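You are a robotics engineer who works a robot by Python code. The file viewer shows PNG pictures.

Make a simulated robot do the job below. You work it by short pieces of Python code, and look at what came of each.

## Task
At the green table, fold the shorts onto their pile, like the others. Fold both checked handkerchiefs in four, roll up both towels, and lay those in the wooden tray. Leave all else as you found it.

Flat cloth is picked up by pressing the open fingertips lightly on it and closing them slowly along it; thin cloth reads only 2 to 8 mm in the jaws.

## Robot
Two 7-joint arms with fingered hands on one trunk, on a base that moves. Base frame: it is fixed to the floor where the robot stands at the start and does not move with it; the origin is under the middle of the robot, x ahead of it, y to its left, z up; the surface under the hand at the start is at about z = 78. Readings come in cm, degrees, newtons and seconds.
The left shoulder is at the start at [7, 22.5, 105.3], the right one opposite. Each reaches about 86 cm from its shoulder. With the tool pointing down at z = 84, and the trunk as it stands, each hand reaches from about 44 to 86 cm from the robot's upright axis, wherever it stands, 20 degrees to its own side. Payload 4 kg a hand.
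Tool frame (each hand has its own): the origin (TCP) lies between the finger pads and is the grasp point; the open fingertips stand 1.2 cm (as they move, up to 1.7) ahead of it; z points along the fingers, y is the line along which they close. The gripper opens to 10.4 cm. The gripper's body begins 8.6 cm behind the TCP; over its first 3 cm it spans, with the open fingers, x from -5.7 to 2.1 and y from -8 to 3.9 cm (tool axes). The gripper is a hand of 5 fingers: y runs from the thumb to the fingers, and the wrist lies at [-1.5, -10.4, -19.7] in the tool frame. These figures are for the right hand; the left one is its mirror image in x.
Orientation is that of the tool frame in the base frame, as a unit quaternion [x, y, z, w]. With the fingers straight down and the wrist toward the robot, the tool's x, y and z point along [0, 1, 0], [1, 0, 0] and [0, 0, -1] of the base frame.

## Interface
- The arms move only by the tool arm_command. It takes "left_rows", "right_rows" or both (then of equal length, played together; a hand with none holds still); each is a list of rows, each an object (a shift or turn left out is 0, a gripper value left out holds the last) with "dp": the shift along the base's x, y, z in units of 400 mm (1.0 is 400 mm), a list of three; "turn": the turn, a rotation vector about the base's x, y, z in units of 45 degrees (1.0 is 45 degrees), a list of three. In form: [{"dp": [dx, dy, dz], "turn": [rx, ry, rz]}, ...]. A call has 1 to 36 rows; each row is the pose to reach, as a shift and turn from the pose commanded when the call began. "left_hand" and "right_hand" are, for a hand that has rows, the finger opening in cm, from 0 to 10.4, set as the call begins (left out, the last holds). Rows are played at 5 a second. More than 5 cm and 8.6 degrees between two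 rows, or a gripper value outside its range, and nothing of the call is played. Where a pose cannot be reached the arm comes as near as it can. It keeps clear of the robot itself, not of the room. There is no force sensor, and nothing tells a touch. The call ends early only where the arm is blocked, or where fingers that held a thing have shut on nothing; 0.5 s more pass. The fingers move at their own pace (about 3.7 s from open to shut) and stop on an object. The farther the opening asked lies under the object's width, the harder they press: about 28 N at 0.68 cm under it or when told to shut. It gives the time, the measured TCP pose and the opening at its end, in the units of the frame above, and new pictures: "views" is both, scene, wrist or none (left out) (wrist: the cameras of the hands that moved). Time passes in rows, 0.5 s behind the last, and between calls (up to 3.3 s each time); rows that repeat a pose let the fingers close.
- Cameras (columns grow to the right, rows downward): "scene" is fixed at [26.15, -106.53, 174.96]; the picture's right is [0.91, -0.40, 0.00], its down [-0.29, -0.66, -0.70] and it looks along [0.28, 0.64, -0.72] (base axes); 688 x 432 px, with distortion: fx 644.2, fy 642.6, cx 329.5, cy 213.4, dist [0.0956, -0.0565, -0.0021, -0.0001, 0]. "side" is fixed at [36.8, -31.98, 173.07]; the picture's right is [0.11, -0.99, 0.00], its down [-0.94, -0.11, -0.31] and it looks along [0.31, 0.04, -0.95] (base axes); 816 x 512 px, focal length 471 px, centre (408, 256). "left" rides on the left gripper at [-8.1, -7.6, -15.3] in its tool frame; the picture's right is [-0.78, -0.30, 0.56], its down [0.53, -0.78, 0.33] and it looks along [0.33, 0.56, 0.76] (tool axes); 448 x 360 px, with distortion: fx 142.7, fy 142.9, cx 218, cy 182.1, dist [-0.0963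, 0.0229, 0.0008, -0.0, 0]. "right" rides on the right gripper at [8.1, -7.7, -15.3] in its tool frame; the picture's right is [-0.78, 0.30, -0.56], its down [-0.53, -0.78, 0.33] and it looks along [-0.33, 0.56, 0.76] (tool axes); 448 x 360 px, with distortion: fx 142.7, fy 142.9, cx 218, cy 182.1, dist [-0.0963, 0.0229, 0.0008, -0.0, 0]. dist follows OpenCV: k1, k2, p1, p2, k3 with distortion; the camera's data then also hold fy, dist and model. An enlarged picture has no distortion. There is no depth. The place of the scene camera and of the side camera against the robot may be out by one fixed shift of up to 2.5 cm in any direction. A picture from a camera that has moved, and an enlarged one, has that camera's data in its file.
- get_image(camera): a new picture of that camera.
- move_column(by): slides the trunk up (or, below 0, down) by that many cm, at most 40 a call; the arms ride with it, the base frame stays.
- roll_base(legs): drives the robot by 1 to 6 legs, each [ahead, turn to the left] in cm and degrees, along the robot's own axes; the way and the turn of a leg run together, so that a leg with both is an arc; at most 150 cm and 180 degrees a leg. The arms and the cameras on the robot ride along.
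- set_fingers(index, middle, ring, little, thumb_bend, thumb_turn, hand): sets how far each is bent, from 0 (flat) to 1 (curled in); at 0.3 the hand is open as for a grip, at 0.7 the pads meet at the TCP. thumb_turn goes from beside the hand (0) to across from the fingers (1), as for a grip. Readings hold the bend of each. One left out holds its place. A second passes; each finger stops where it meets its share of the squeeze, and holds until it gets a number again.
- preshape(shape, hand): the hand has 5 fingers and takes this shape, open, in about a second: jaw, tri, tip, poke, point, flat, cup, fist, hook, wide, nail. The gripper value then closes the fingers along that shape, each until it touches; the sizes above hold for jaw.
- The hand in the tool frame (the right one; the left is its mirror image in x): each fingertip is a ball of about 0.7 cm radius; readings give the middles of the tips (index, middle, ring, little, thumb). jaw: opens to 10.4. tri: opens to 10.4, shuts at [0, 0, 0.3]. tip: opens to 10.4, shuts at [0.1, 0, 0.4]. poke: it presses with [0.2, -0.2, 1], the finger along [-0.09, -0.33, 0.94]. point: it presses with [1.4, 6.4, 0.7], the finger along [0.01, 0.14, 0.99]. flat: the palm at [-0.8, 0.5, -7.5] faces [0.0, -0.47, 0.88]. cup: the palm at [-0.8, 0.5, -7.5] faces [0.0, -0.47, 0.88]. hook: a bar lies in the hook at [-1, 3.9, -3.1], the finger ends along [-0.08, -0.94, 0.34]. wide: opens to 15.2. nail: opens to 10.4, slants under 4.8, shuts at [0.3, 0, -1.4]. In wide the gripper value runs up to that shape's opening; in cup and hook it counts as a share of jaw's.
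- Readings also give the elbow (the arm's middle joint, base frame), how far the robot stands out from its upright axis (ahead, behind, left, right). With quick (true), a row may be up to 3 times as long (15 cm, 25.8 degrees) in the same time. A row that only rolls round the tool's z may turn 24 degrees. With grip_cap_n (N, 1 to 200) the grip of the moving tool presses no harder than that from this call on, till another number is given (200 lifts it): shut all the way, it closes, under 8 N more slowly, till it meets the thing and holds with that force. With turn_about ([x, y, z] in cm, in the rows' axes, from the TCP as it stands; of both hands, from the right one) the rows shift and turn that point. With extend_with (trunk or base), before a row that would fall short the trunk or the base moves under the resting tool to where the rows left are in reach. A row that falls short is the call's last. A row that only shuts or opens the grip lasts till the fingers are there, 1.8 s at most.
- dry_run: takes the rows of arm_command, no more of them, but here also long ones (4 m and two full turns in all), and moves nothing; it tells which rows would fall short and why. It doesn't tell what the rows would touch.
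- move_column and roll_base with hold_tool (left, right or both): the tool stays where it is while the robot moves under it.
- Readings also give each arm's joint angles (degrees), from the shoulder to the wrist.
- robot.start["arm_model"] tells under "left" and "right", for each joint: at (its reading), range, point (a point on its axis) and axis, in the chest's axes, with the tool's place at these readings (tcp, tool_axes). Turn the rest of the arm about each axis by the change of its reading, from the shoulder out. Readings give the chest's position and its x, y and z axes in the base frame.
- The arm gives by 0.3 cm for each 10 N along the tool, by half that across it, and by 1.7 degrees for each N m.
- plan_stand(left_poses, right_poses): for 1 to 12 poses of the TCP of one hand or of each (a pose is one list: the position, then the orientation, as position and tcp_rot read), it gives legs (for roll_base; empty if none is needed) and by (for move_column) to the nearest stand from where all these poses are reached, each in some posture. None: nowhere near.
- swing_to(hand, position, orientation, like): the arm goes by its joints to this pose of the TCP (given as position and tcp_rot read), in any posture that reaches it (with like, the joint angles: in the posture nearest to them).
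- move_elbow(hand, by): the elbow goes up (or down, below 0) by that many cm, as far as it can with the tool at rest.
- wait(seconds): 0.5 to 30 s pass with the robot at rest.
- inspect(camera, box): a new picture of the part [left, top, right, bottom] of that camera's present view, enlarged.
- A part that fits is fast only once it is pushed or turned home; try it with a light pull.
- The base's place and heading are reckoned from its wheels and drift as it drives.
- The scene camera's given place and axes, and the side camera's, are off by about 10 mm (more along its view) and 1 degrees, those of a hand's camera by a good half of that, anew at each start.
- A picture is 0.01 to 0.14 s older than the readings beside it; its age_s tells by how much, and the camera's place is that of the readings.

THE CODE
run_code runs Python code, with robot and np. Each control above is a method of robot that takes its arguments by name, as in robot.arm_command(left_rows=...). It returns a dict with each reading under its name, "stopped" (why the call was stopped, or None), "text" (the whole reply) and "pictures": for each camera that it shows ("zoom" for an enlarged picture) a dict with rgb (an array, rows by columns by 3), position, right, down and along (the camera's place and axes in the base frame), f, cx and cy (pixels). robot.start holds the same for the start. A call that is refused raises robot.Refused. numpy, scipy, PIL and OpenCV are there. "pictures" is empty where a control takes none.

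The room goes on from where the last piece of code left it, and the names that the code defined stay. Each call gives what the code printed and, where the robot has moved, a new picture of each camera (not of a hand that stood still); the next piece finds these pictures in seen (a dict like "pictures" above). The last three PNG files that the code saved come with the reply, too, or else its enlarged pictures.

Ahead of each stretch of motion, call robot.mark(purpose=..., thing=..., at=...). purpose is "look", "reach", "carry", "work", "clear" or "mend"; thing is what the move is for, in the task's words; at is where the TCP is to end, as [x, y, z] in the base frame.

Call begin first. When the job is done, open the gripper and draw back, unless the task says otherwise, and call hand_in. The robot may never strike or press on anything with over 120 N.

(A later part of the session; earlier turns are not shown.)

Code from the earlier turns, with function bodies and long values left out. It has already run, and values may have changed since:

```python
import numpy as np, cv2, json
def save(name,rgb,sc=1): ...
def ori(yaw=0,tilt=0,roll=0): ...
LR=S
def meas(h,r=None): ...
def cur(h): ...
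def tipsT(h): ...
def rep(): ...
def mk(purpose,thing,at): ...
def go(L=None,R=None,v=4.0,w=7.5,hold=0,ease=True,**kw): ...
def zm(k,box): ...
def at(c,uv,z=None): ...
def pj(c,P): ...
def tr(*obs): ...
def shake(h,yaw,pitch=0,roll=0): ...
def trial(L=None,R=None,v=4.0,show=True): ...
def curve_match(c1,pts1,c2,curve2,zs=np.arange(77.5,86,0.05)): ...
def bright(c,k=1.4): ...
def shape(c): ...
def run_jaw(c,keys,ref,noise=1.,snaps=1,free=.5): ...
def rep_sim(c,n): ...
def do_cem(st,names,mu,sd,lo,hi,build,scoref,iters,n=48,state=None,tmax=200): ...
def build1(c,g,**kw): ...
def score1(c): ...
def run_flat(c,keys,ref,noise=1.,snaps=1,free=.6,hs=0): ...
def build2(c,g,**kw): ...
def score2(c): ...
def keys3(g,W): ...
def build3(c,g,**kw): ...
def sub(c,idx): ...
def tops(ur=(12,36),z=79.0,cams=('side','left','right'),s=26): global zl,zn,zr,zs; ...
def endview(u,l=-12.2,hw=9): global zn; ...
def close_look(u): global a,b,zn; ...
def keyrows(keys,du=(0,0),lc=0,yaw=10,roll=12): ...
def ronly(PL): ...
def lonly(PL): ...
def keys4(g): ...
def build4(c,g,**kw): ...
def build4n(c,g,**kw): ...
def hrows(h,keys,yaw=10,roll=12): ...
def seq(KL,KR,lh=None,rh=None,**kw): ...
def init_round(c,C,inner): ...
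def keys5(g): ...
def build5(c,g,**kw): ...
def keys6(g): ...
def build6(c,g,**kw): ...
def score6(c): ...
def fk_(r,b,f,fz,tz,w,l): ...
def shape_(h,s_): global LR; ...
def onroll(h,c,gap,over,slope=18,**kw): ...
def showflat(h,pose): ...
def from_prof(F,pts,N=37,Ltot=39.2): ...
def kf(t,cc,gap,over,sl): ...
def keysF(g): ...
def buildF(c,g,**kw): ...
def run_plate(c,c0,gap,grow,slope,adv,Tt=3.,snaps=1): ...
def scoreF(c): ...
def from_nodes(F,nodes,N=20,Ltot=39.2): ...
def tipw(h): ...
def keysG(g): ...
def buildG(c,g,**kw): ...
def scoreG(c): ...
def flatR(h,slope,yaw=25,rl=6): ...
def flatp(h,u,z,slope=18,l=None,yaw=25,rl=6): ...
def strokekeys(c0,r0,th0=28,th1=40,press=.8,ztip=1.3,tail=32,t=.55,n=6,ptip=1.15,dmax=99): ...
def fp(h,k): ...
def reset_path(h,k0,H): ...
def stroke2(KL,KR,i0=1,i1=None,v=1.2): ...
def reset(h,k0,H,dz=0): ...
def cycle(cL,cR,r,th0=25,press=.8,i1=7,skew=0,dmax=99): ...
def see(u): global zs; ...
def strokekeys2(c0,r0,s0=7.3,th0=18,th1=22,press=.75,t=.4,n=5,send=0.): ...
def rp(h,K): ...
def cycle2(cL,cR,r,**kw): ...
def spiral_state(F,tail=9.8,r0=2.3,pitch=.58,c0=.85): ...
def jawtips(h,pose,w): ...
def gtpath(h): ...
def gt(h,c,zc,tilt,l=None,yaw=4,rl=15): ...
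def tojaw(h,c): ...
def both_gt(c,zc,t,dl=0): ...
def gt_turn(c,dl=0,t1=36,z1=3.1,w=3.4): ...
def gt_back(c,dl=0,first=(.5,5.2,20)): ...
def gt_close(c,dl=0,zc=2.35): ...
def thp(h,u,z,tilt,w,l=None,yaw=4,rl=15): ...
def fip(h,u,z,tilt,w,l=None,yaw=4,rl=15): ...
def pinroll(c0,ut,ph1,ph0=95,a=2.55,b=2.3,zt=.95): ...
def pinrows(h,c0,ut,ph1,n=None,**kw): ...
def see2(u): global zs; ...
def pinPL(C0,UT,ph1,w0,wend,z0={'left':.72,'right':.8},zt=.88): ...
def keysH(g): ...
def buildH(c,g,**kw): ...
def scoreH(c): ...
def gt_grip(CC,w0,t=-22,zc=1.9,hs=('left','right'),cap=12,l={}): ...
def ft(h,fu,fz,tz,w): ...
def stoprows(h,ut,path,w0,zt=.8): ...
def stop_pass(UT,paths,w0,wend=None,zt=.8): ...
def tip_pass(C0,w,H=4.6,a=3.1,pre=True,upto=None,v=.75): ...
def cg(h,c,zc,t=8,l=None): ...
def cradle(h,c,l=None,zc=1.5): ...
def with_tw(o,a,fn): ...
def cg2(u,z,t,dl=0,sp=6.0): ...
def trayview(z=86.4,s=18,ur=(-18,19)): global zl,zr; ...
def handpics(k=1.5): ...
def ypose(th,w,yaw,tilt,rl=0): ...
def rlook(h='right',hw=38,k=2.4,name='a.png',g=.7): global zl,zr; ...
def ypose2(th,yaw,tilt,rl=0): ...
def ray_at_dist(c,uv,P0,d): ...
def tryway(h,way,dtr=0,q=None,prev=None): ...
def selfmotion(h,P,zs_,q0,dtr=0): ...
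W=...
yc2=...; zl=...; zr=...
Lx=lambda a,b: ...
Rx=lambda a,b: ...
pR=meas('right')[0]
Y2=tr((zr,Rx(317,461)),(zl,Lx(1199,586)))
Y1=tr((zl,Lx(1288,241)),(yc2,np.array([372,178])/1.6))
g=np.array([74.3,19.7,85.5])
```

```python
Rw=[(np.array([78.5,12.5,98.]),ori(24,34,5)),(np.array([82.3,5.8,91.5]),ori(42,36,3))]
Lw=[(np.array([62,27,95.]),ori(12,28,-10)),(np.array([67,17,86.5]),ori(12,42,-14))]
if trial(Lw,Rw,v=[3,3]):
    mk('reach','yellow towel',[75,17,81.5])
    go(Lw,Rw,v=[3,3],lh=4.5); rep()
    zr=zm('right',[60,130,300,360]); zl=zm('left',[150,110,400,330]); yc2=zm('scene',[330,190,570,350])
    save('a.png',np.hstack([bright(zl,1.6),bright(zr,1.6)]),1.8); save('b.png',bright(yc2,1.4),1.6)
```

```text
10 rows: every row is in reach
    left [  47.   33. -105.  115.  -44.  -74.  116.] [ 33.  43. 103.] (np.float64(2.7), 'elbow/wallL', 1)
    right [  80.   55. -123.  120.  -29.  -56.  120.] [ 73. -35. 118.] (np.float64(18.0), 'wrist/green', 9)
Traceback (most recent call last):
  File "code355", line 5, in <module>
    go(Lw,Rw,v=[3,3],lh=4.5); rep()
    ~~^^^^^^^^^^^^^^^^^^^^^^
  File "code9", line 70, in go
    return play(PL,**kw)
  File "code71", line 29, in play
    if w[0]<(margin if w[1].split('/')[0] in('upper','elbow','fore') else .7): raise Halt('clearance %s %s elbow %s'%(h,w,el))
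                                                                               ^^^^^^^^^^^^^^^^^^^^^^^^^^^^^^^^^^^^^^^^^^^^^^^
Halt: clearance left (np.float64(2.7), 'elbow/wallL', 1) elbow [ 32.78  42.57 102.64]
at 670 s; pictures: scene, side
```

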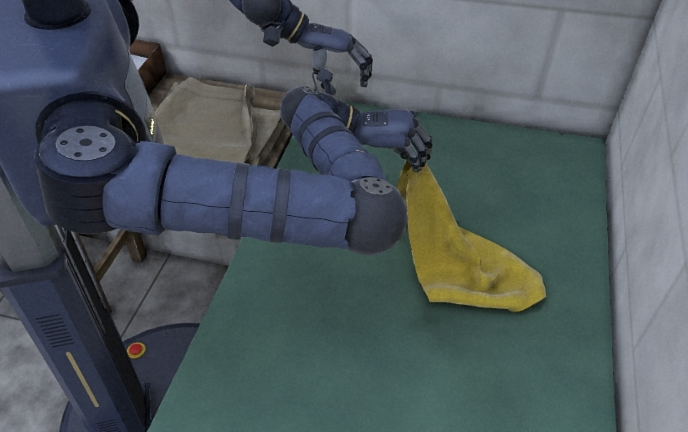

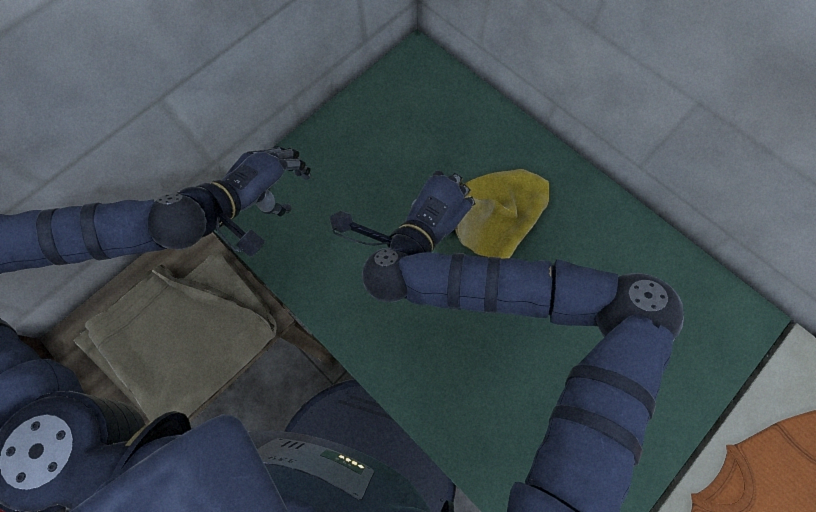

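```python
go(Lw,Rw,v=[3,3],lh=4.5,margin=2); rep()
zr=zm('right',[60,130,300,360]); zl=zm('left',[150,110,400,330]); yc2=zm('scene',[330,190,570,350])
save('a.png',np.hstack([bright(zl,1.6),bright(zr,1.6)]),1.8); save('b.png',bright(yc2,1.4),1.6)
```

```text
left [67.02 16.97 86.48] ytr [ 12.   42.1 -13.9] err [ 0.02 -0.03 -0.02] w 4.43 q [  46.   33. -104.  115.  -44.  -73.  115.] elb [ 32.  42. 102.]
right [82.31  5.79 91.45] ytr [42.1 36.   3. ] err [ 0.01 -0.01 -0.05] w 0.0 q [  80.   55. -123.  120.  -29.  -56.  120.] elb [ 73. -35. 118.]
stand [ 26.47  -4.64  27.89 122.81] t 672.5 stopped: None
at 673 s; pictures: scene, right, left, side, a.png, b.png
```

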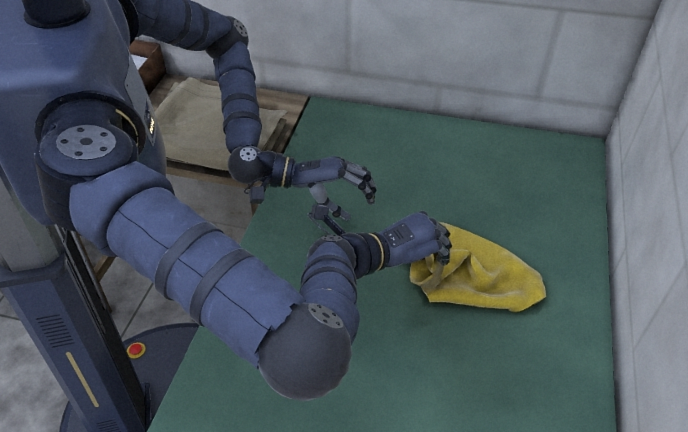

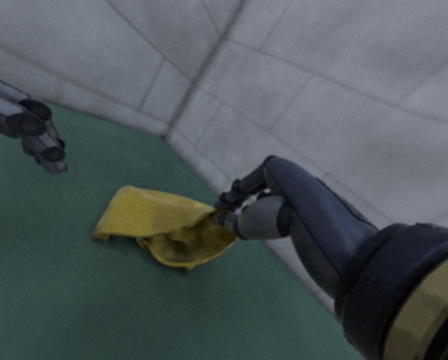

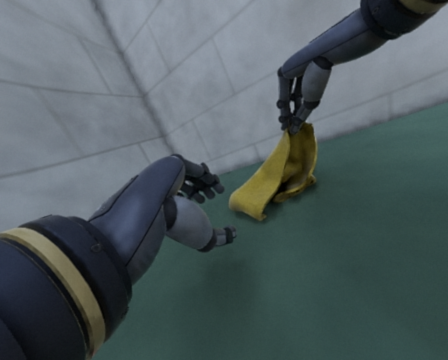

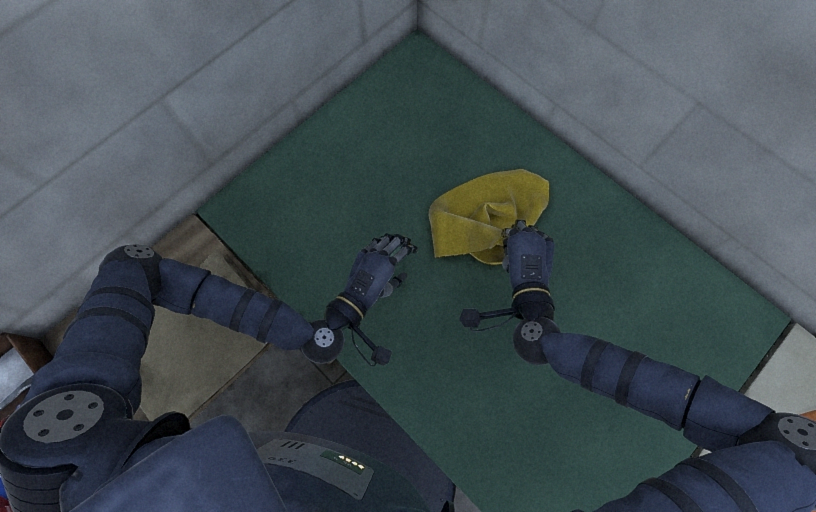

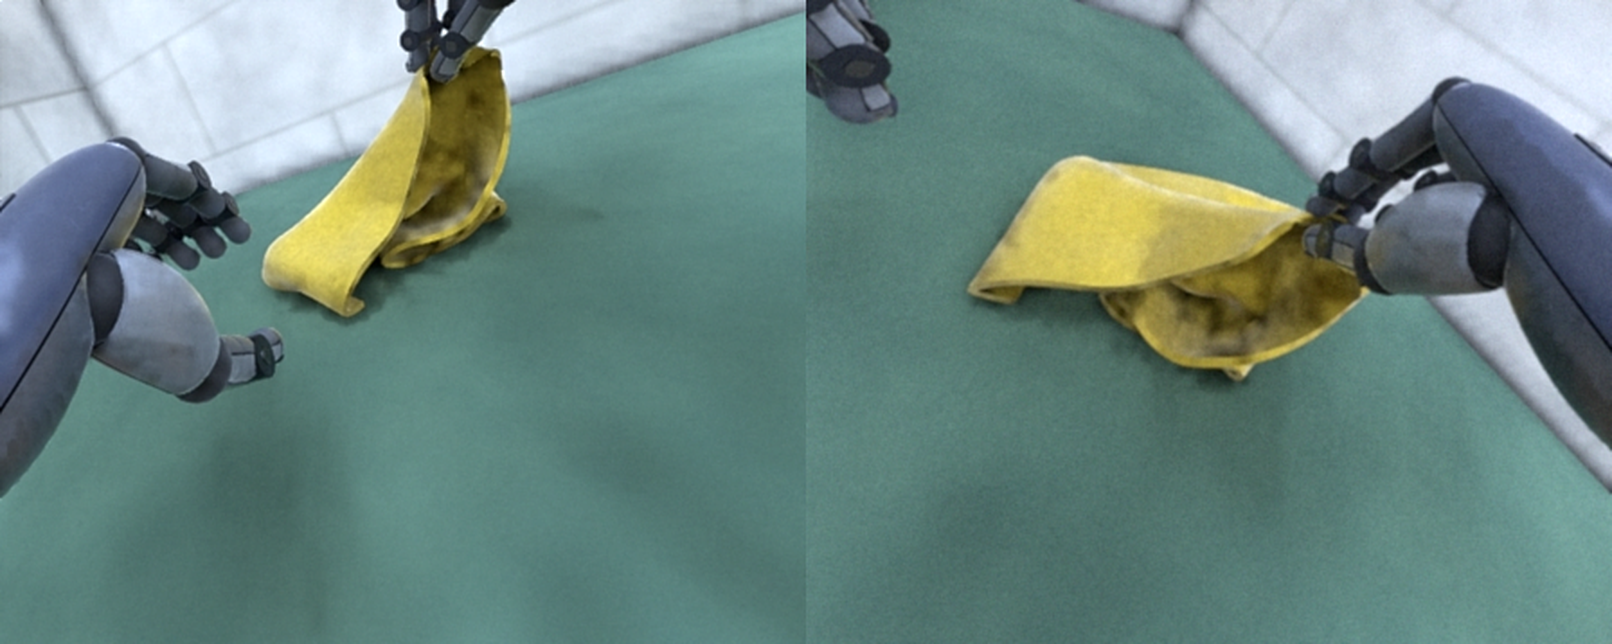

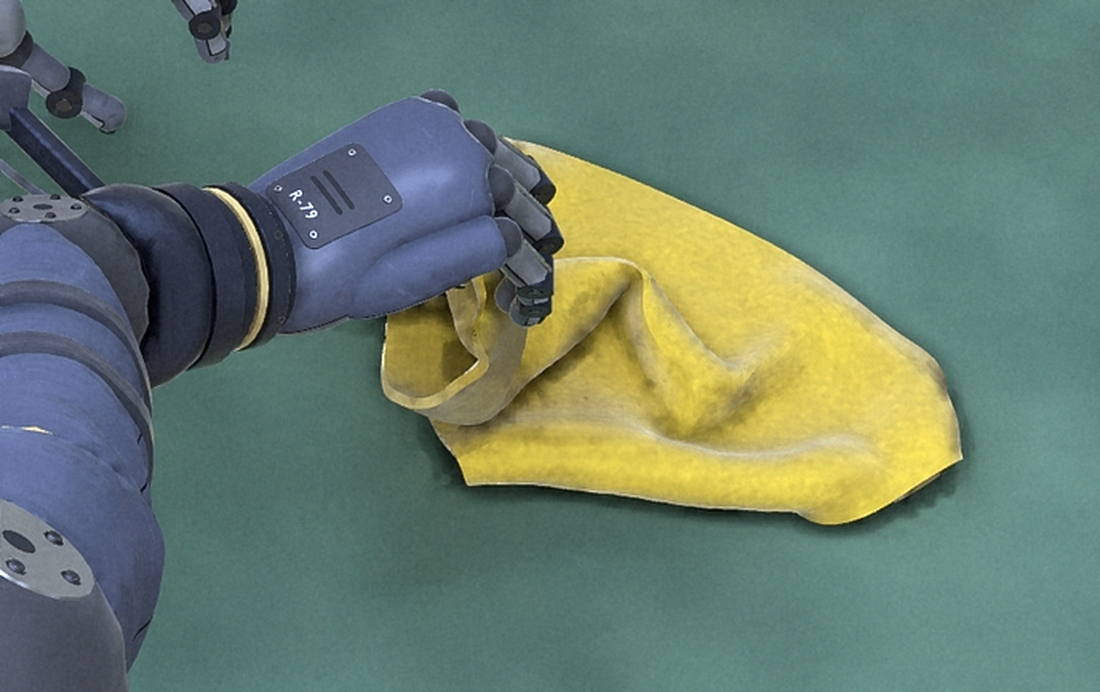

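```python
pR=meas('right')[0]
F=tr((zl,Rx(346,317)),(zr,Lx(969,291))); Y2=tr((zl,Rx(363,304)),(zr,Lx(1017,301))); print(np.linalg.norm(F-pR),np.linalg.norm(Y2-F))
eA=curve_match(zl,[Rx(353,288),Rx(368,265),Rx(390,238),Rx(407,200),Rx(422,150),Rx(429,100)],zr,[Lx(969,291),Lx(1000,285),Lx(1060,286),Lx(1130,287),Lx(1180,277),Lx(1250,245),Lx(1300,215)],zs=np.arange(77.5,93,.05))
eB=curve_match(zl,[Rx(325,303),Rx(298,290),Rx(270,286)],zr,[Lx(969,291),Lx(1000,245),Lx(1030,200),Lx(1060,163)],zs=np.arange(77.5,84,.05))
```

```text
[73.7  15.13 78.72] [0.05 0.05]
[75.53 14.2  78.17] [0.03 0.03]
17.986256447943227 2.118727731803759
[196.11 160.  ] [74.17 14.07 80.5 ] 1.4
[204.44 147.22] [74.54 12.75 81.75] 0.2
[216.67 132.22] [77.68 11.43 81.65] 0.2
[226.11 111.11] [81.05  9.93 82.65] 0.2
[234.44  83.33] [72.44  8.03 88.6 ] 0.1
[238.33  55.56] [79.18  6.95 89.45] 0.3
[180.56 168.33] [74.84 16.52 79.2 ] 0.2
[165.56 161.11] [76.64 18.85 79.45] 0.4
[150.   158.89] [79.67 22.59 78.4 ] 0.3
at 673 s; pictures: none, as the robot has not moved
```

```python
Rw=[(np.array([86.6,.3,92.3]),ori(44,36,3))]
Lw=[(np.array([70.5,11.5,85]),ori(14,44,-16))]
if trial(Lw,Rw,v=1.6):
    go(Lw,Rw,v=1.6,margin=2); rep()
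    zr=zm('right',[60,130,300,360]); zl=zm('left',[170,120,350,280])
    save('a.png',np.hstack([bright(zl,1.6),bright(zr,1.6)]),1.8)
```

```text
6 rows: every row is in reach
    left [  42.   20. -102.  104.  -45.  -77.  116.] [36. 37. 99.] (np.float64(6.7), 'fore/pile', 5)
    right [  83.   66. -124.  116.  -37.  -41.  126.] [ 70. -40. 120.] (np.float64(18.1), 'wrist/green', 0)
left [70.47 11.48 84.98] ytr [ 14.   43.8 -15.8] err [-0.03 -0.02 -0.02] w 4.43 q [  42.   20. -102.  105.  -45.  -77.  116.] elb [36. 37. 99.]
right [86.6   0.32 92.3 ] ytr [43.8 35.9  3.2] err [ 0.    0.02 -0.  ] w 0.0 q [  81.   66. -120.  116.  -36.  -40.  124.] elb [ 70. -41. 119.]
stand [ 26.48  -4.66  27.89 122.68] t 674.5 stopped: None
at 675 s; pictures: scene, right, left, side, a.png
```

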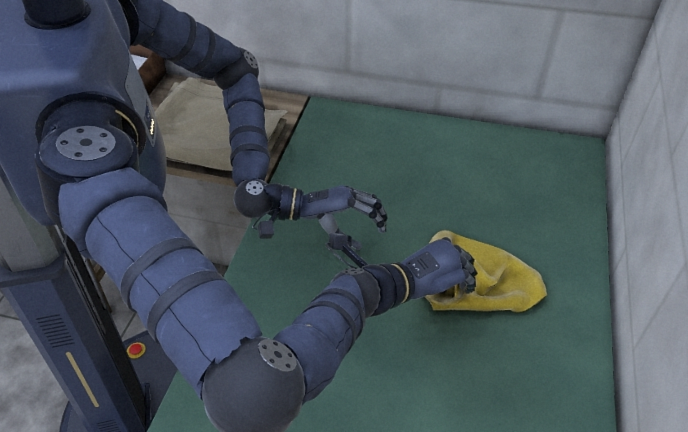

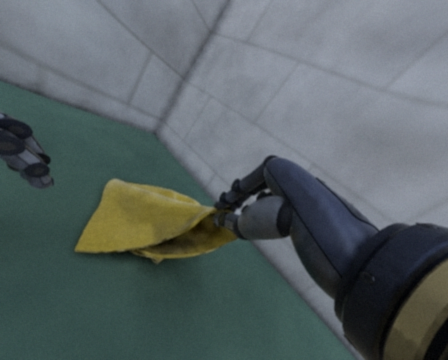

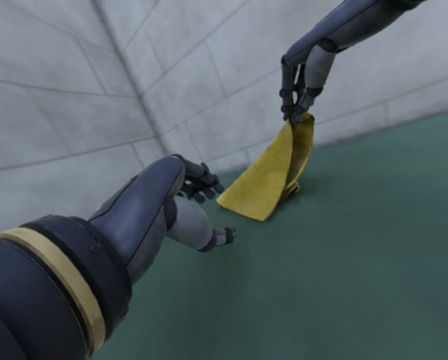

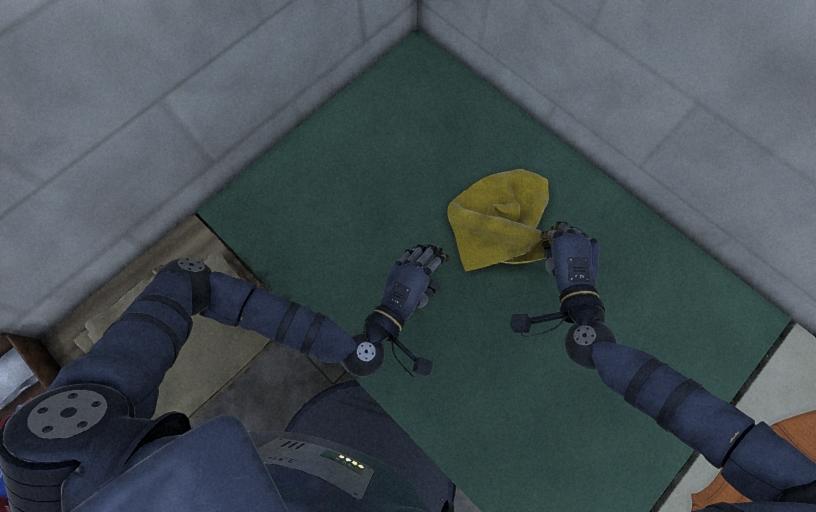

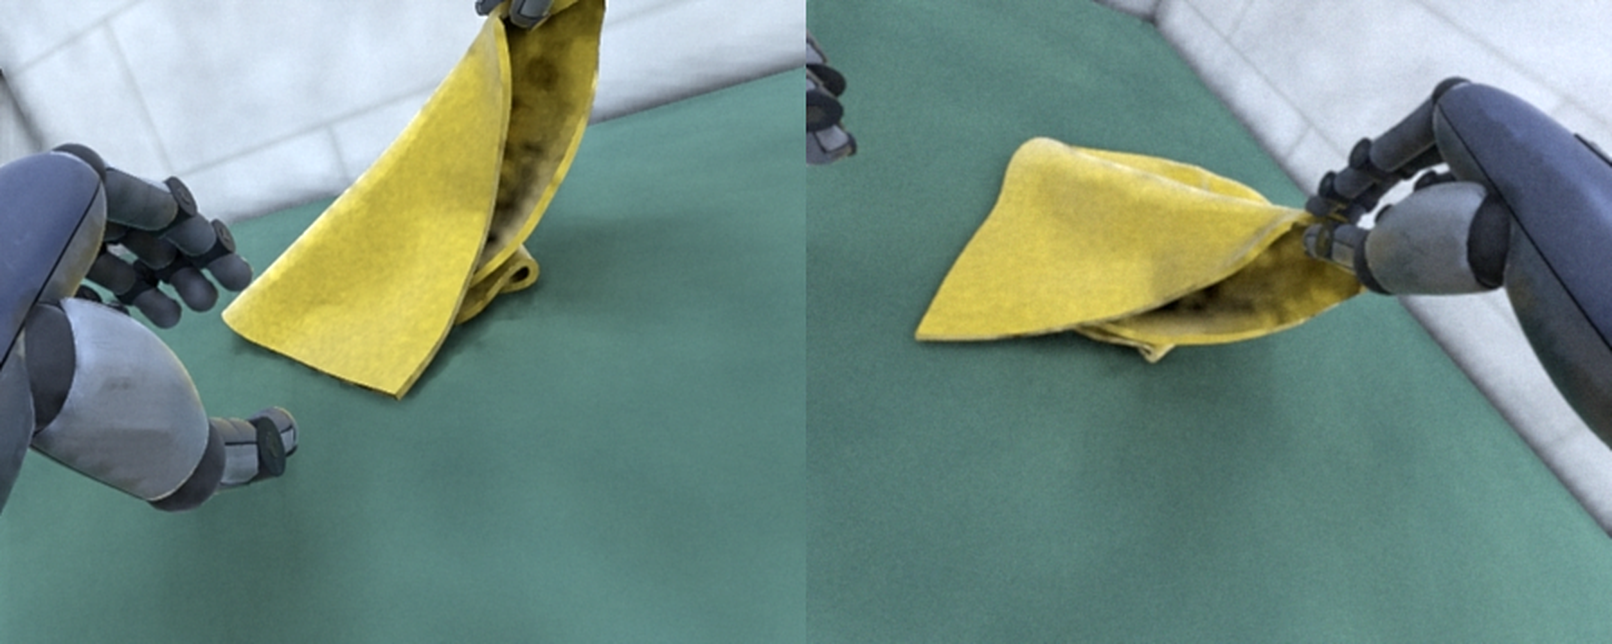

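```python
zs=zm('side',[435,190,560,290]); save('c.png',bright(zs,1.5),1.3)
Y2=tr((zl,Rx(398,395)),(zr,Lx(917,335))); print(np.linalg.norm(Y2-meas('right')[0]))
eA=curve_match(zr,[Lx(940,335),Lx(965,334),Lx(1000,334),Lx(1040,331),Lx(1080,324),Lx(1130,312)],zl,[Rx(398,395),Rx(420,365),Rx(445,335),Rx(462,295),Rx(480,250),Rx(493,200),Rx(500,130)],zs=np.arange(77.5,88,.05))
eB=curve_match(zr,[Lx(930,310),Lx(950,270),Lx(975,235),Lx(1000,200)],zl,[Rx(398,395),Rx(350,381),Rx(300,363),Rx(240,335),Rx(223,317)],zs=np.arange(77.5,84,.05))
```

```text
[76.05  8.6  78.36] [0.02 0.02]
19.34596756763086
[ 74.44 186.11] [76.67  8.14 78.6 ] 0.2
[ 88.33 185.56] [77.41  7.72 78.75] 0.0
[107.78 185.56] [78.49  7.   79.  ] 0.2
[130.   183.89] [79.43  5.79 80.3 ] 0.1
[152.22 180.  ] [80.04  4.43 82.35] 0.0
[180.   173.33] [82.93  4.47 81.45] 0.1
[ 68.89 172.22] [76.65  9.73 78.35] 0.2
[ 80. 150.] [77.69 11.72 78.45] 0.2
[ 93.89 130.56] [79.18 13.9  78.35] 0.1
[107.78 111.11] [80.96 16.48 78.4 ] 0.5
at 675 s; pictures: c.png
```

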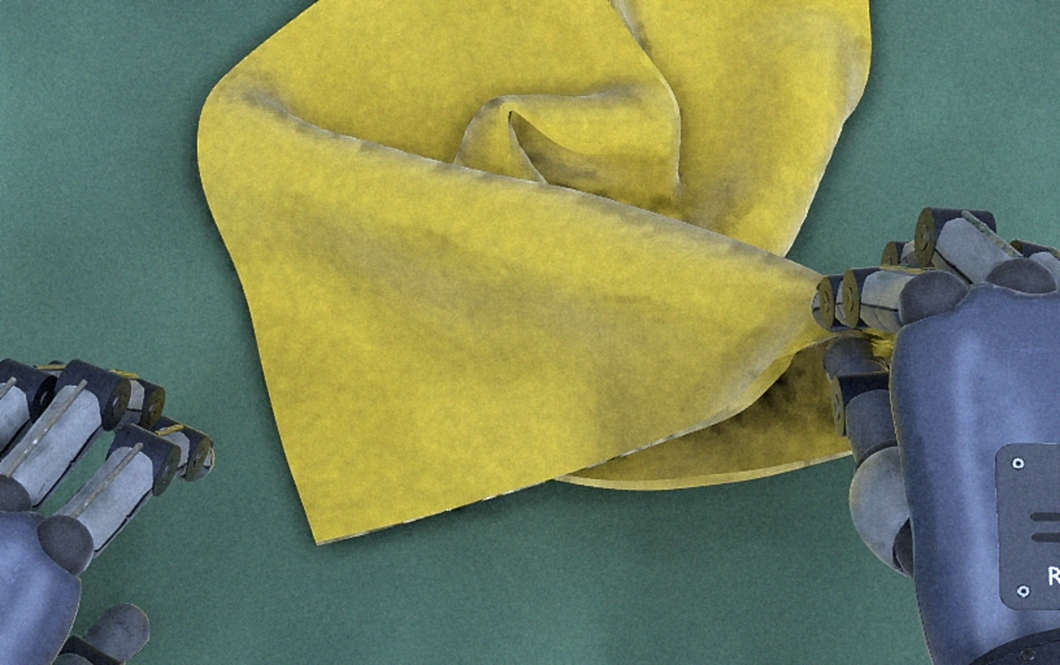

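```python
Rw=[(cur('right')[0]+[0,0,.7],cur('right')[1]),(cur('right')[0]+[-.2,.2,1.8],cur('right')[1])]
Lw=[ypose([73.5,6.2,80.6],3.6,19,45,-16),ypose([77.2,4.9,79.25],3.6,22,46,-16)]
if trial(Lw,Rw,v=[2,1.2]):
    go(Lw,Rw,v=[2,1.2],lh=3.6,margin=2); rep(); print(tipsT('left').round(2))
    zr=zm('right',[40,170,200,320]); zl=zm('left',[180,160,300,270])
    save('a.png',np.hstack([bright(zl,1.6),bright(zr,1.6)]),1.8)
```

```text
8 rows: every row is in reach
    left [ 39.  -1. -98.  75. -46. -78. 121.] [41. 26. 97.] (np.float64(3.6), 'wrist/green', 7)
    right [  84.   67. -121.  119.  -32.  -39.  120.] [ 70. -41. 120.] (np.float64(18.9), 'wrist/green', 0)
left [78.42  6.02 81.24] ytr [ 22.   45.8 -16. ] err [-0.04 -0.   -0.01] w 3.31 q [ 39.  -1. -98.  75. -46. -78. 121.] elb [41. 26. 97.]
right [86.39  0.55 94.11] ytr [43.8 35.9  3.2] err [-0.01  0.05  0.01] w 0.0 q [  83.   68. -120.  119.  -32.  -39.  120.] elb [ 69. -41. 120.]
stand [ 26.47  -4.66  27.89 122.68] t 676.7 stopped: None
[[80.3   6.65 82.91]
 [79.78  8.16 82.34]
 [78.89  9.47 82.18]
 [77.56 10.94 82.77]
 [77.15  4.96 79.21]]
at 677 s; pictures: scene, right, left, side, a.png
```

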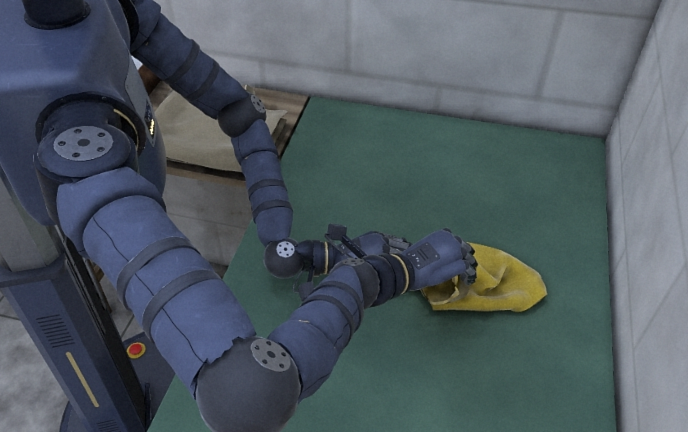

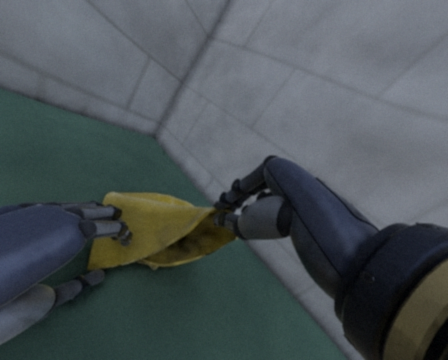

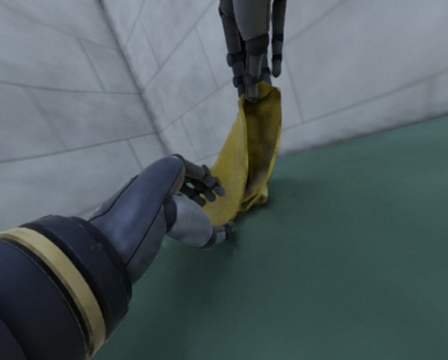

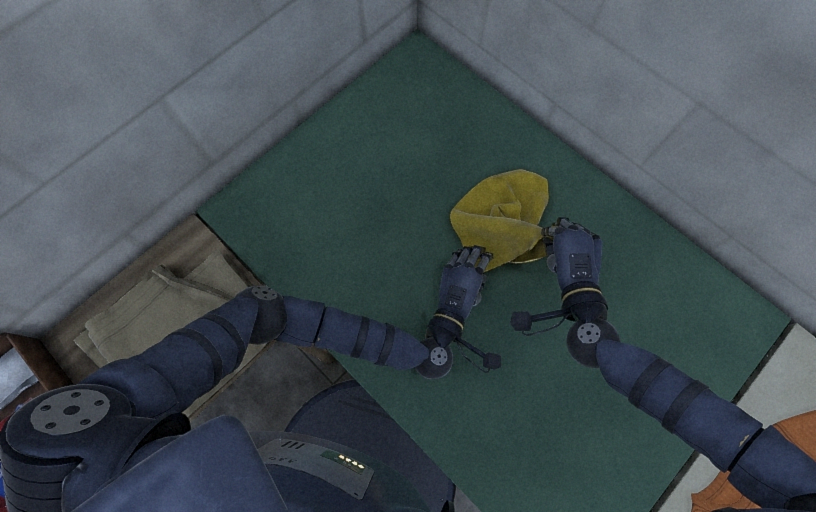

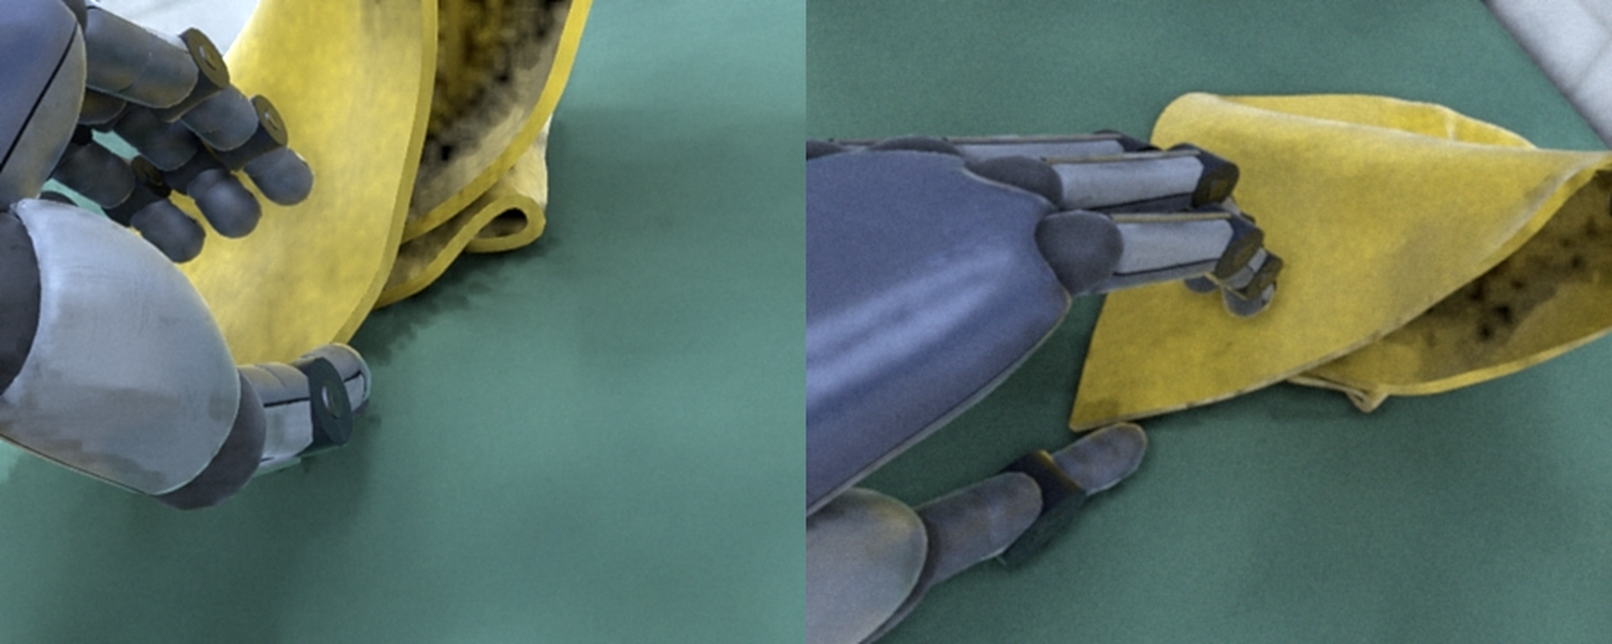

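```python
Y2=at(zr,Lx(1072,430),78.35); print(Y2,np.linalg.norm(Y2-meas('right')[0]))
eA=curve_match(zr,[Lx(1150,415),Lx(1190,406),Lx(1230,396),Lx(1285,380),Lx(1350,353),Lx(1420,313)],zl,[Rx(320,365),Rx(343,340),Rx(365,308),Rx(388,265),Rx(402,210),Rx(417,130),Rx(428,50),Rx(430,0)],zs=np.arange(77.5,88,.05))
print(pj(zr,tipsT('left')[4])*1.8+[806,0],pj(zl,tipsT('left')[4])*1.8)
```

```text
[76.92  6.46 78.35] 19.31261964981232
[191.11 230.56] [78.41  5.58 79.15] 0.4
[213.33 225.56] [79.27  5.17 79.5 ] 0.3
[235.56 220.  ] [80.06  4.67 80.15] 0.3
[266.11 211.11] [80.78  3.7  81.95] 0.4
[302.22 196.11] [81.58  2.75 84.2 ] 0.4
[341.11 173.89] [83.29  2.43 85.65] 8.4
[1103.18  456.41] [329.6  384.49]
at 677 s; pictures: none, as the robot has not moved
```

```python
W=[ypose([78.9,3.7,79.1],3.4,22,45,-22),ypose([80.25,4.3,79.02],3.4,22,44,-28),ypose([80.55,5.3,79.02],3.4,22,44,-28)]
trial(W,None,v=[.8,.6,.5])
go(W,None,v=[.8,.6,.5],margin=2); print(tipsT('left').round(2),LR['left_gripper_width'])
zr=zm('right',[40,170,200,320]); zl=zm('left',[180,160,300,270])
save('a.png',np.hstack([bright(zl,1.6),bright(zr,1.6)]),1.8)
```

```text
9 rows: every row is in reach
    left [ 40.  -2. -95.  69. -46. -70. 135.] [42. 26. 97.] (np.float64(3.0), 'wrist/green', 8)
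[[83.47  7.75 82.3 ]
 [82.99  9.11 81.42]
 [82.13 10.36 80.95]
 [80.79 11.93 81.16]
 [80.47  5.35 78.86]] 3.31
at 679 s; pictures: scene, left, side, a.png
```

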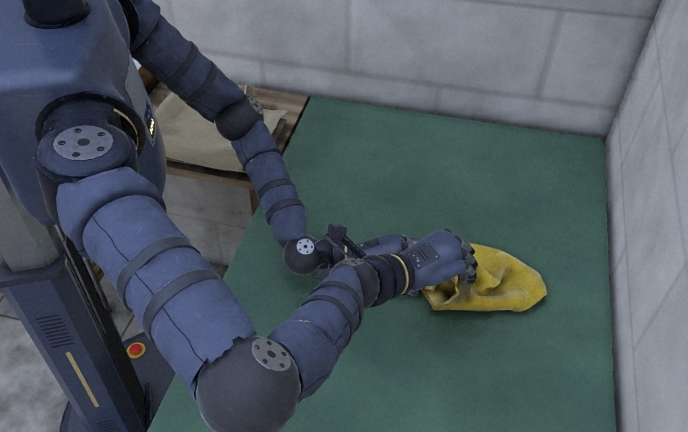

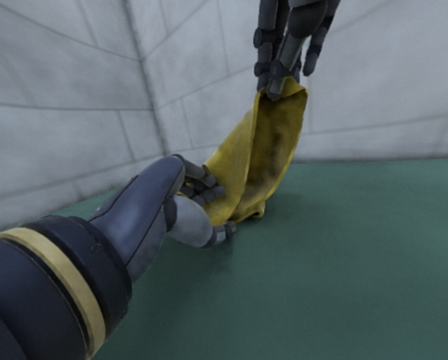

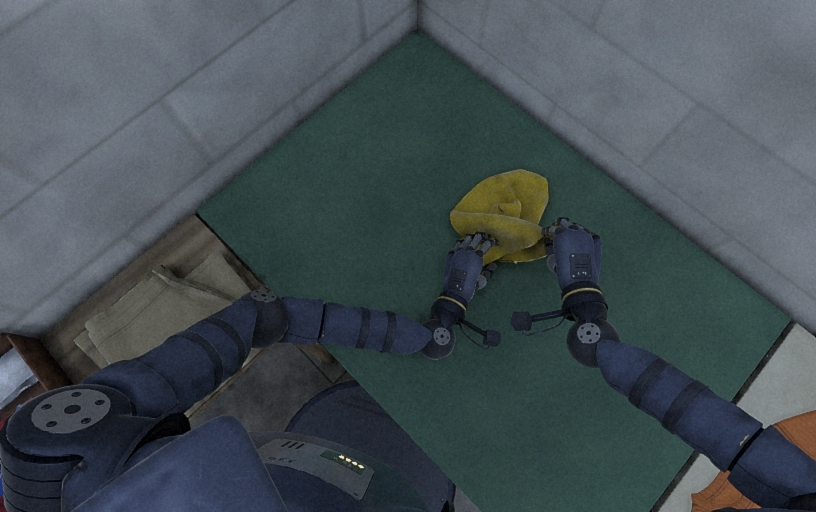

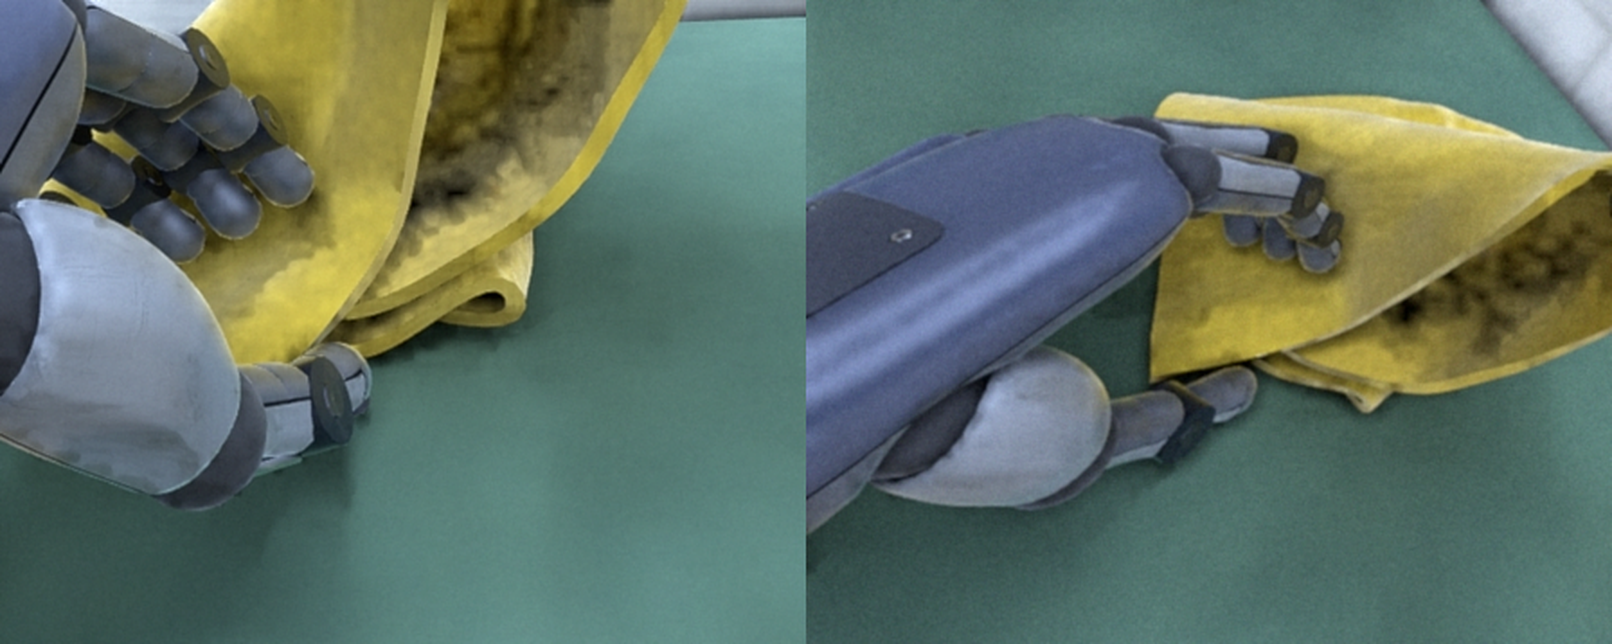

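```python
Y2=at(zr,Lx(1151,382),78.4); print(Y2,np.linalg.norm(Y2-meas('right')[0]))
eA=curve_match(zl,[Rx(300,357),Rx(322,335),Rx(345,308),Rx(375,270),Rx(402,210),Rx(420,130)],zr,[Lx(1151,382),Lx(1210,368),Lx(1270,354),Lx(1320,339),Lx(1370,313),Lx(1450,268),Lx(1530,220)],zs=np.arange(78.3,88,.05))
p,R=meas('left'); print([((e-p)@R).round(2) for e in [Y2]+eA]); print(np.array(LR['left_fingertips']))
zr2=zm('right',[85,215,165,285]); save('b.png',bright(zr2,1.7),2.4)
```

```text
[78.98  6.95 78.4 ] 18.517459450146994
[166.67 198.33] [80.65  6.15 79.25] 0.2
[178.89 186.11] [81.29  5.91 79.45] 0.2
[191.67 171.11] [81.96  5.61 79.8 ] 0.4
[208.33 150.  ] [82.92  5.24 80.3 ] 0.3
[223.33 116.67] [83.84  4.8  81.45] 0.2
[233.33  72.22] [83.79  4.08 83.5 ] 0.4
[array([ 2.09, -2.78, -0.6 ]), array([ 0.48, -1.81,  0.18]), array([-0.03, -1.48,  0.56]), array([-0.66, -1.07,  0.86]), array([-1.52, -0.45,  1.31]), array([-2.72,  0.5 ,  1.3 ]), array([-4.25,  1.32, -0.01])]
[[-0.58  2.51  0.33]
 [ 1.11  2.49  0.46]
 [ 2.64  2.45  0.03]
 [ 4.27  2.75 -1.21]
 [ 0.07 -2.6   0.33]]
at 679 s; pictures: b.png
```

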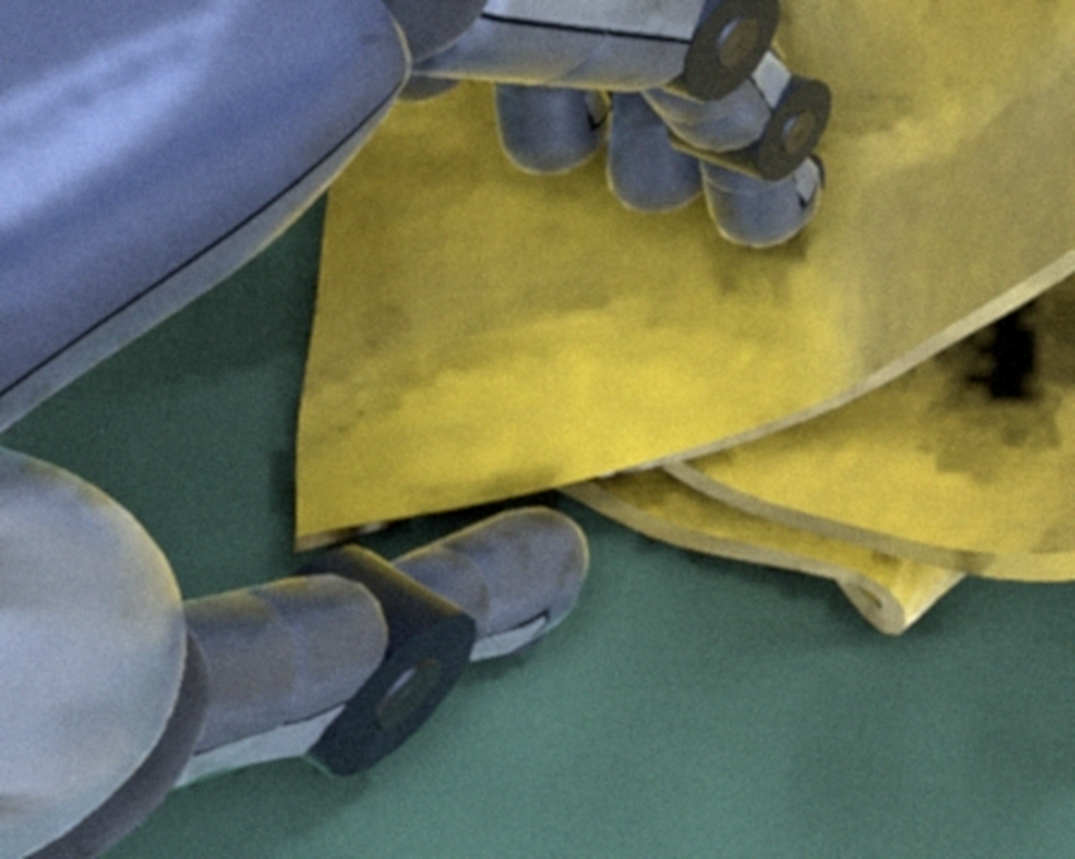

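```python
Rw=[(cur('right')[0]+[-1.0,0,5.0],cur('right')[1])]
Lw=[ypose([79.3,3.3,81.3],3.4,22,54,-34)]
if trial(Lw,Rw,v=1.1):
    go(Lw,Rw,v=1.1,margin=2); print(tipsT('left').round(2),LR['left_gripper_width'])
    zr=zm('right',[50,190,210,340]); zl=zm('left',[180,160,300,270])
    save('a.png',np.hstack([bright(zl,1.6),bright(zr,1.6)]),1.8)
```

```text
6 rows: every row is in reach
    left [ 34.  -5. -94.  66. -59. -78. 142.] [40. 22. 96.] (np.float64(1.7), 'wrist/green', 5)
    right [  92.   71. -121.  125.  -21.  -39.  111.] [ 68. -43. 122.] (np.float64(21.1), 'wrist/green', 0)
[[81.41  6.03 84.94]
 [80.98  7.32 83.92]
 [80.11  8.47 83.26]
 [78.64  9.92 83.17]
 [79.26  3.27 81.16]] 3.31
at 681 s; pictures: scene, right, left, side, a.png
```

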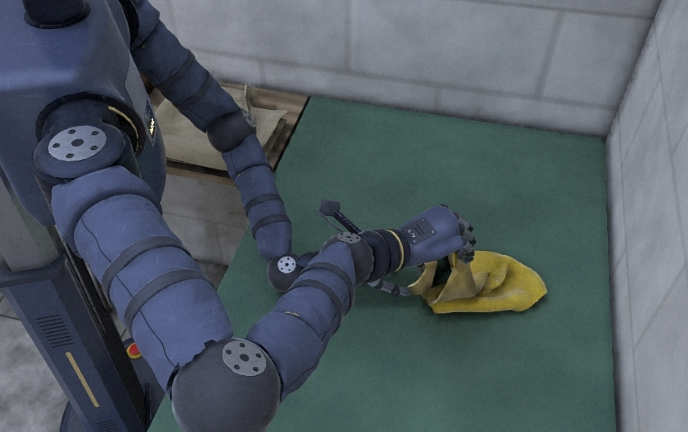

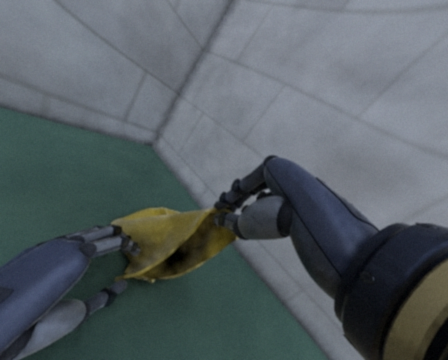

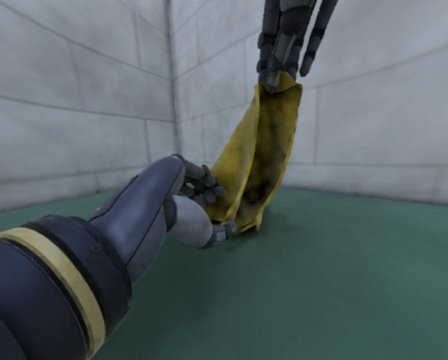

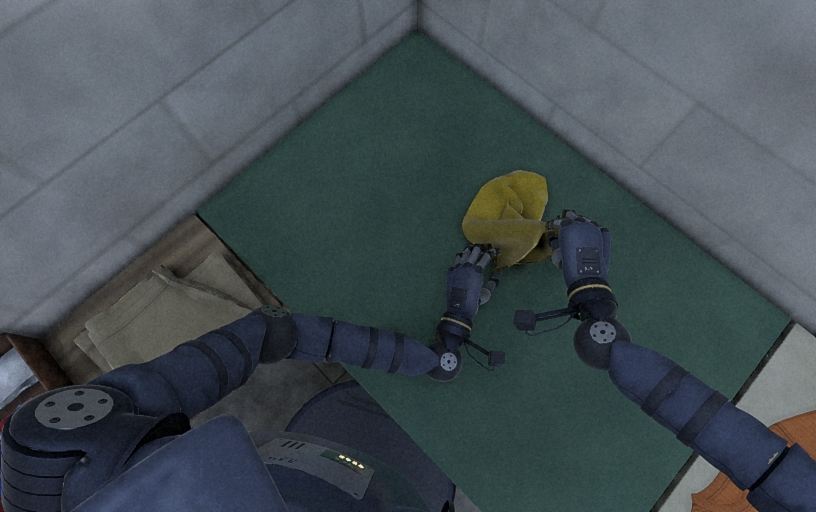

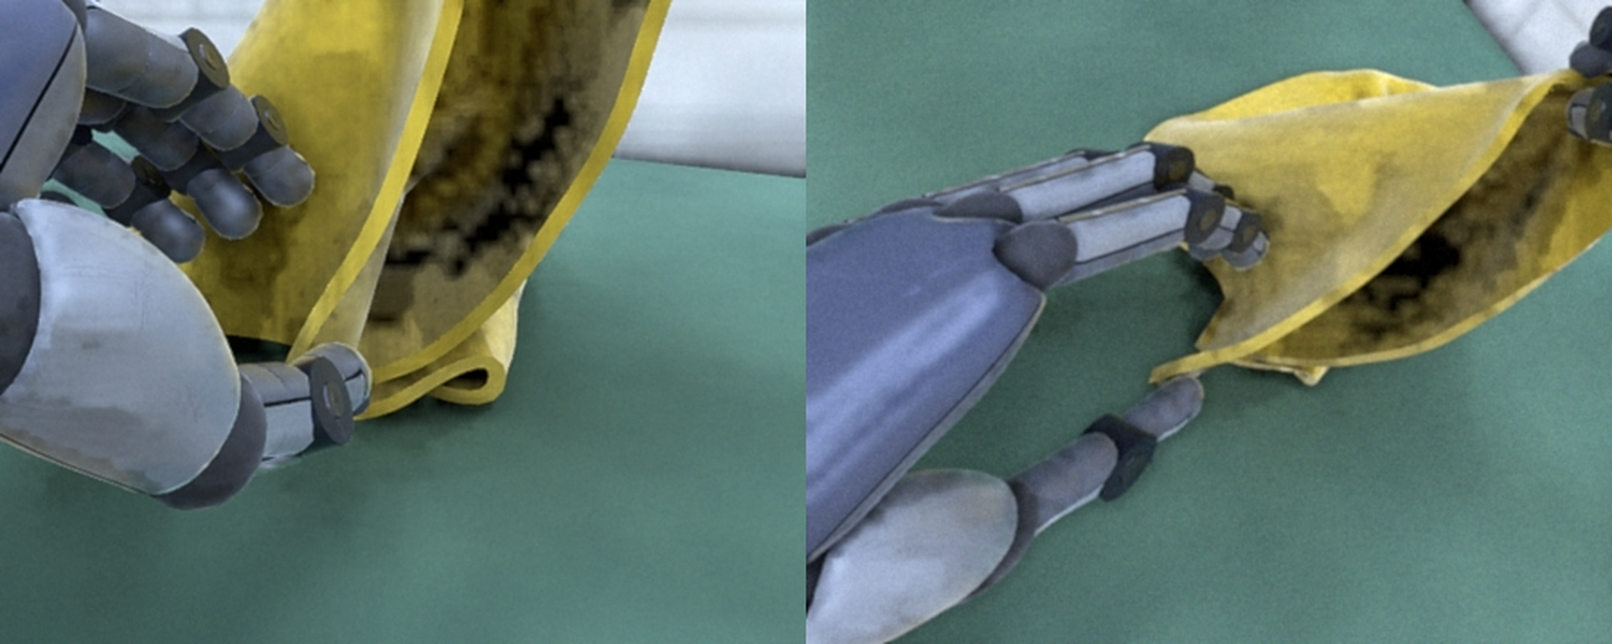

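```python
zl2=zm('left',[200,195,260,255]); zr2=zm('right',[95,235,165,300]); yc2=zm('scene',[385,245,475,315])
save('a.png',np.hstack([np.clip(255*(z['rgb']/255.)**.7*1.15,0,255).astype(np.uint8) for z in (zl2,zr2)]),1.8); save('b.png',bright(yc2,1.5),1.4)
eA=curve_match(zl,[Rx(296,350),Rx(318,315),Rx(350,275),Rx(378,222),Rx(402,165),Rx(425,90)],zr,[Lx(1152,378),Lx(1195,360),Lx(1245,350),Lx(1300,316),Lx(1370,273),Lx(1440,215),Lx(1490,150)],zs=np.arange(78.3,92,.05))
p,R=meas('left'); print([((e-p)@R).round(2) for e in eA])
```

```text
[164.44 194.44] [79.33  4.22 81.65] 0.2
[176.67 175.  ] [79.76  3.89 82.4 ] 0.2
[194.44 152.78] [80.23  3.33 83.3 ] 0.3
[210.   123.33] [80.47  2.75 84.55] 0.4
[223.33  91.67] [80.93  2.41 85.75] 0.5
[236.11  50.  ] [81.21  2.01 87.35] 0.2
[array([ 0.51, -1.64,  0.15]), array([-0.29, -1.18,  0.15]), array([-1.37, -0.76,  0.12]), array([-2.6 , -0.2 , -0.29]), array([-3.67,  0.56, -0.49]), array([-4.96,  1.48, -1.02])]
at 681 s; pictures: a.png, b.png
```

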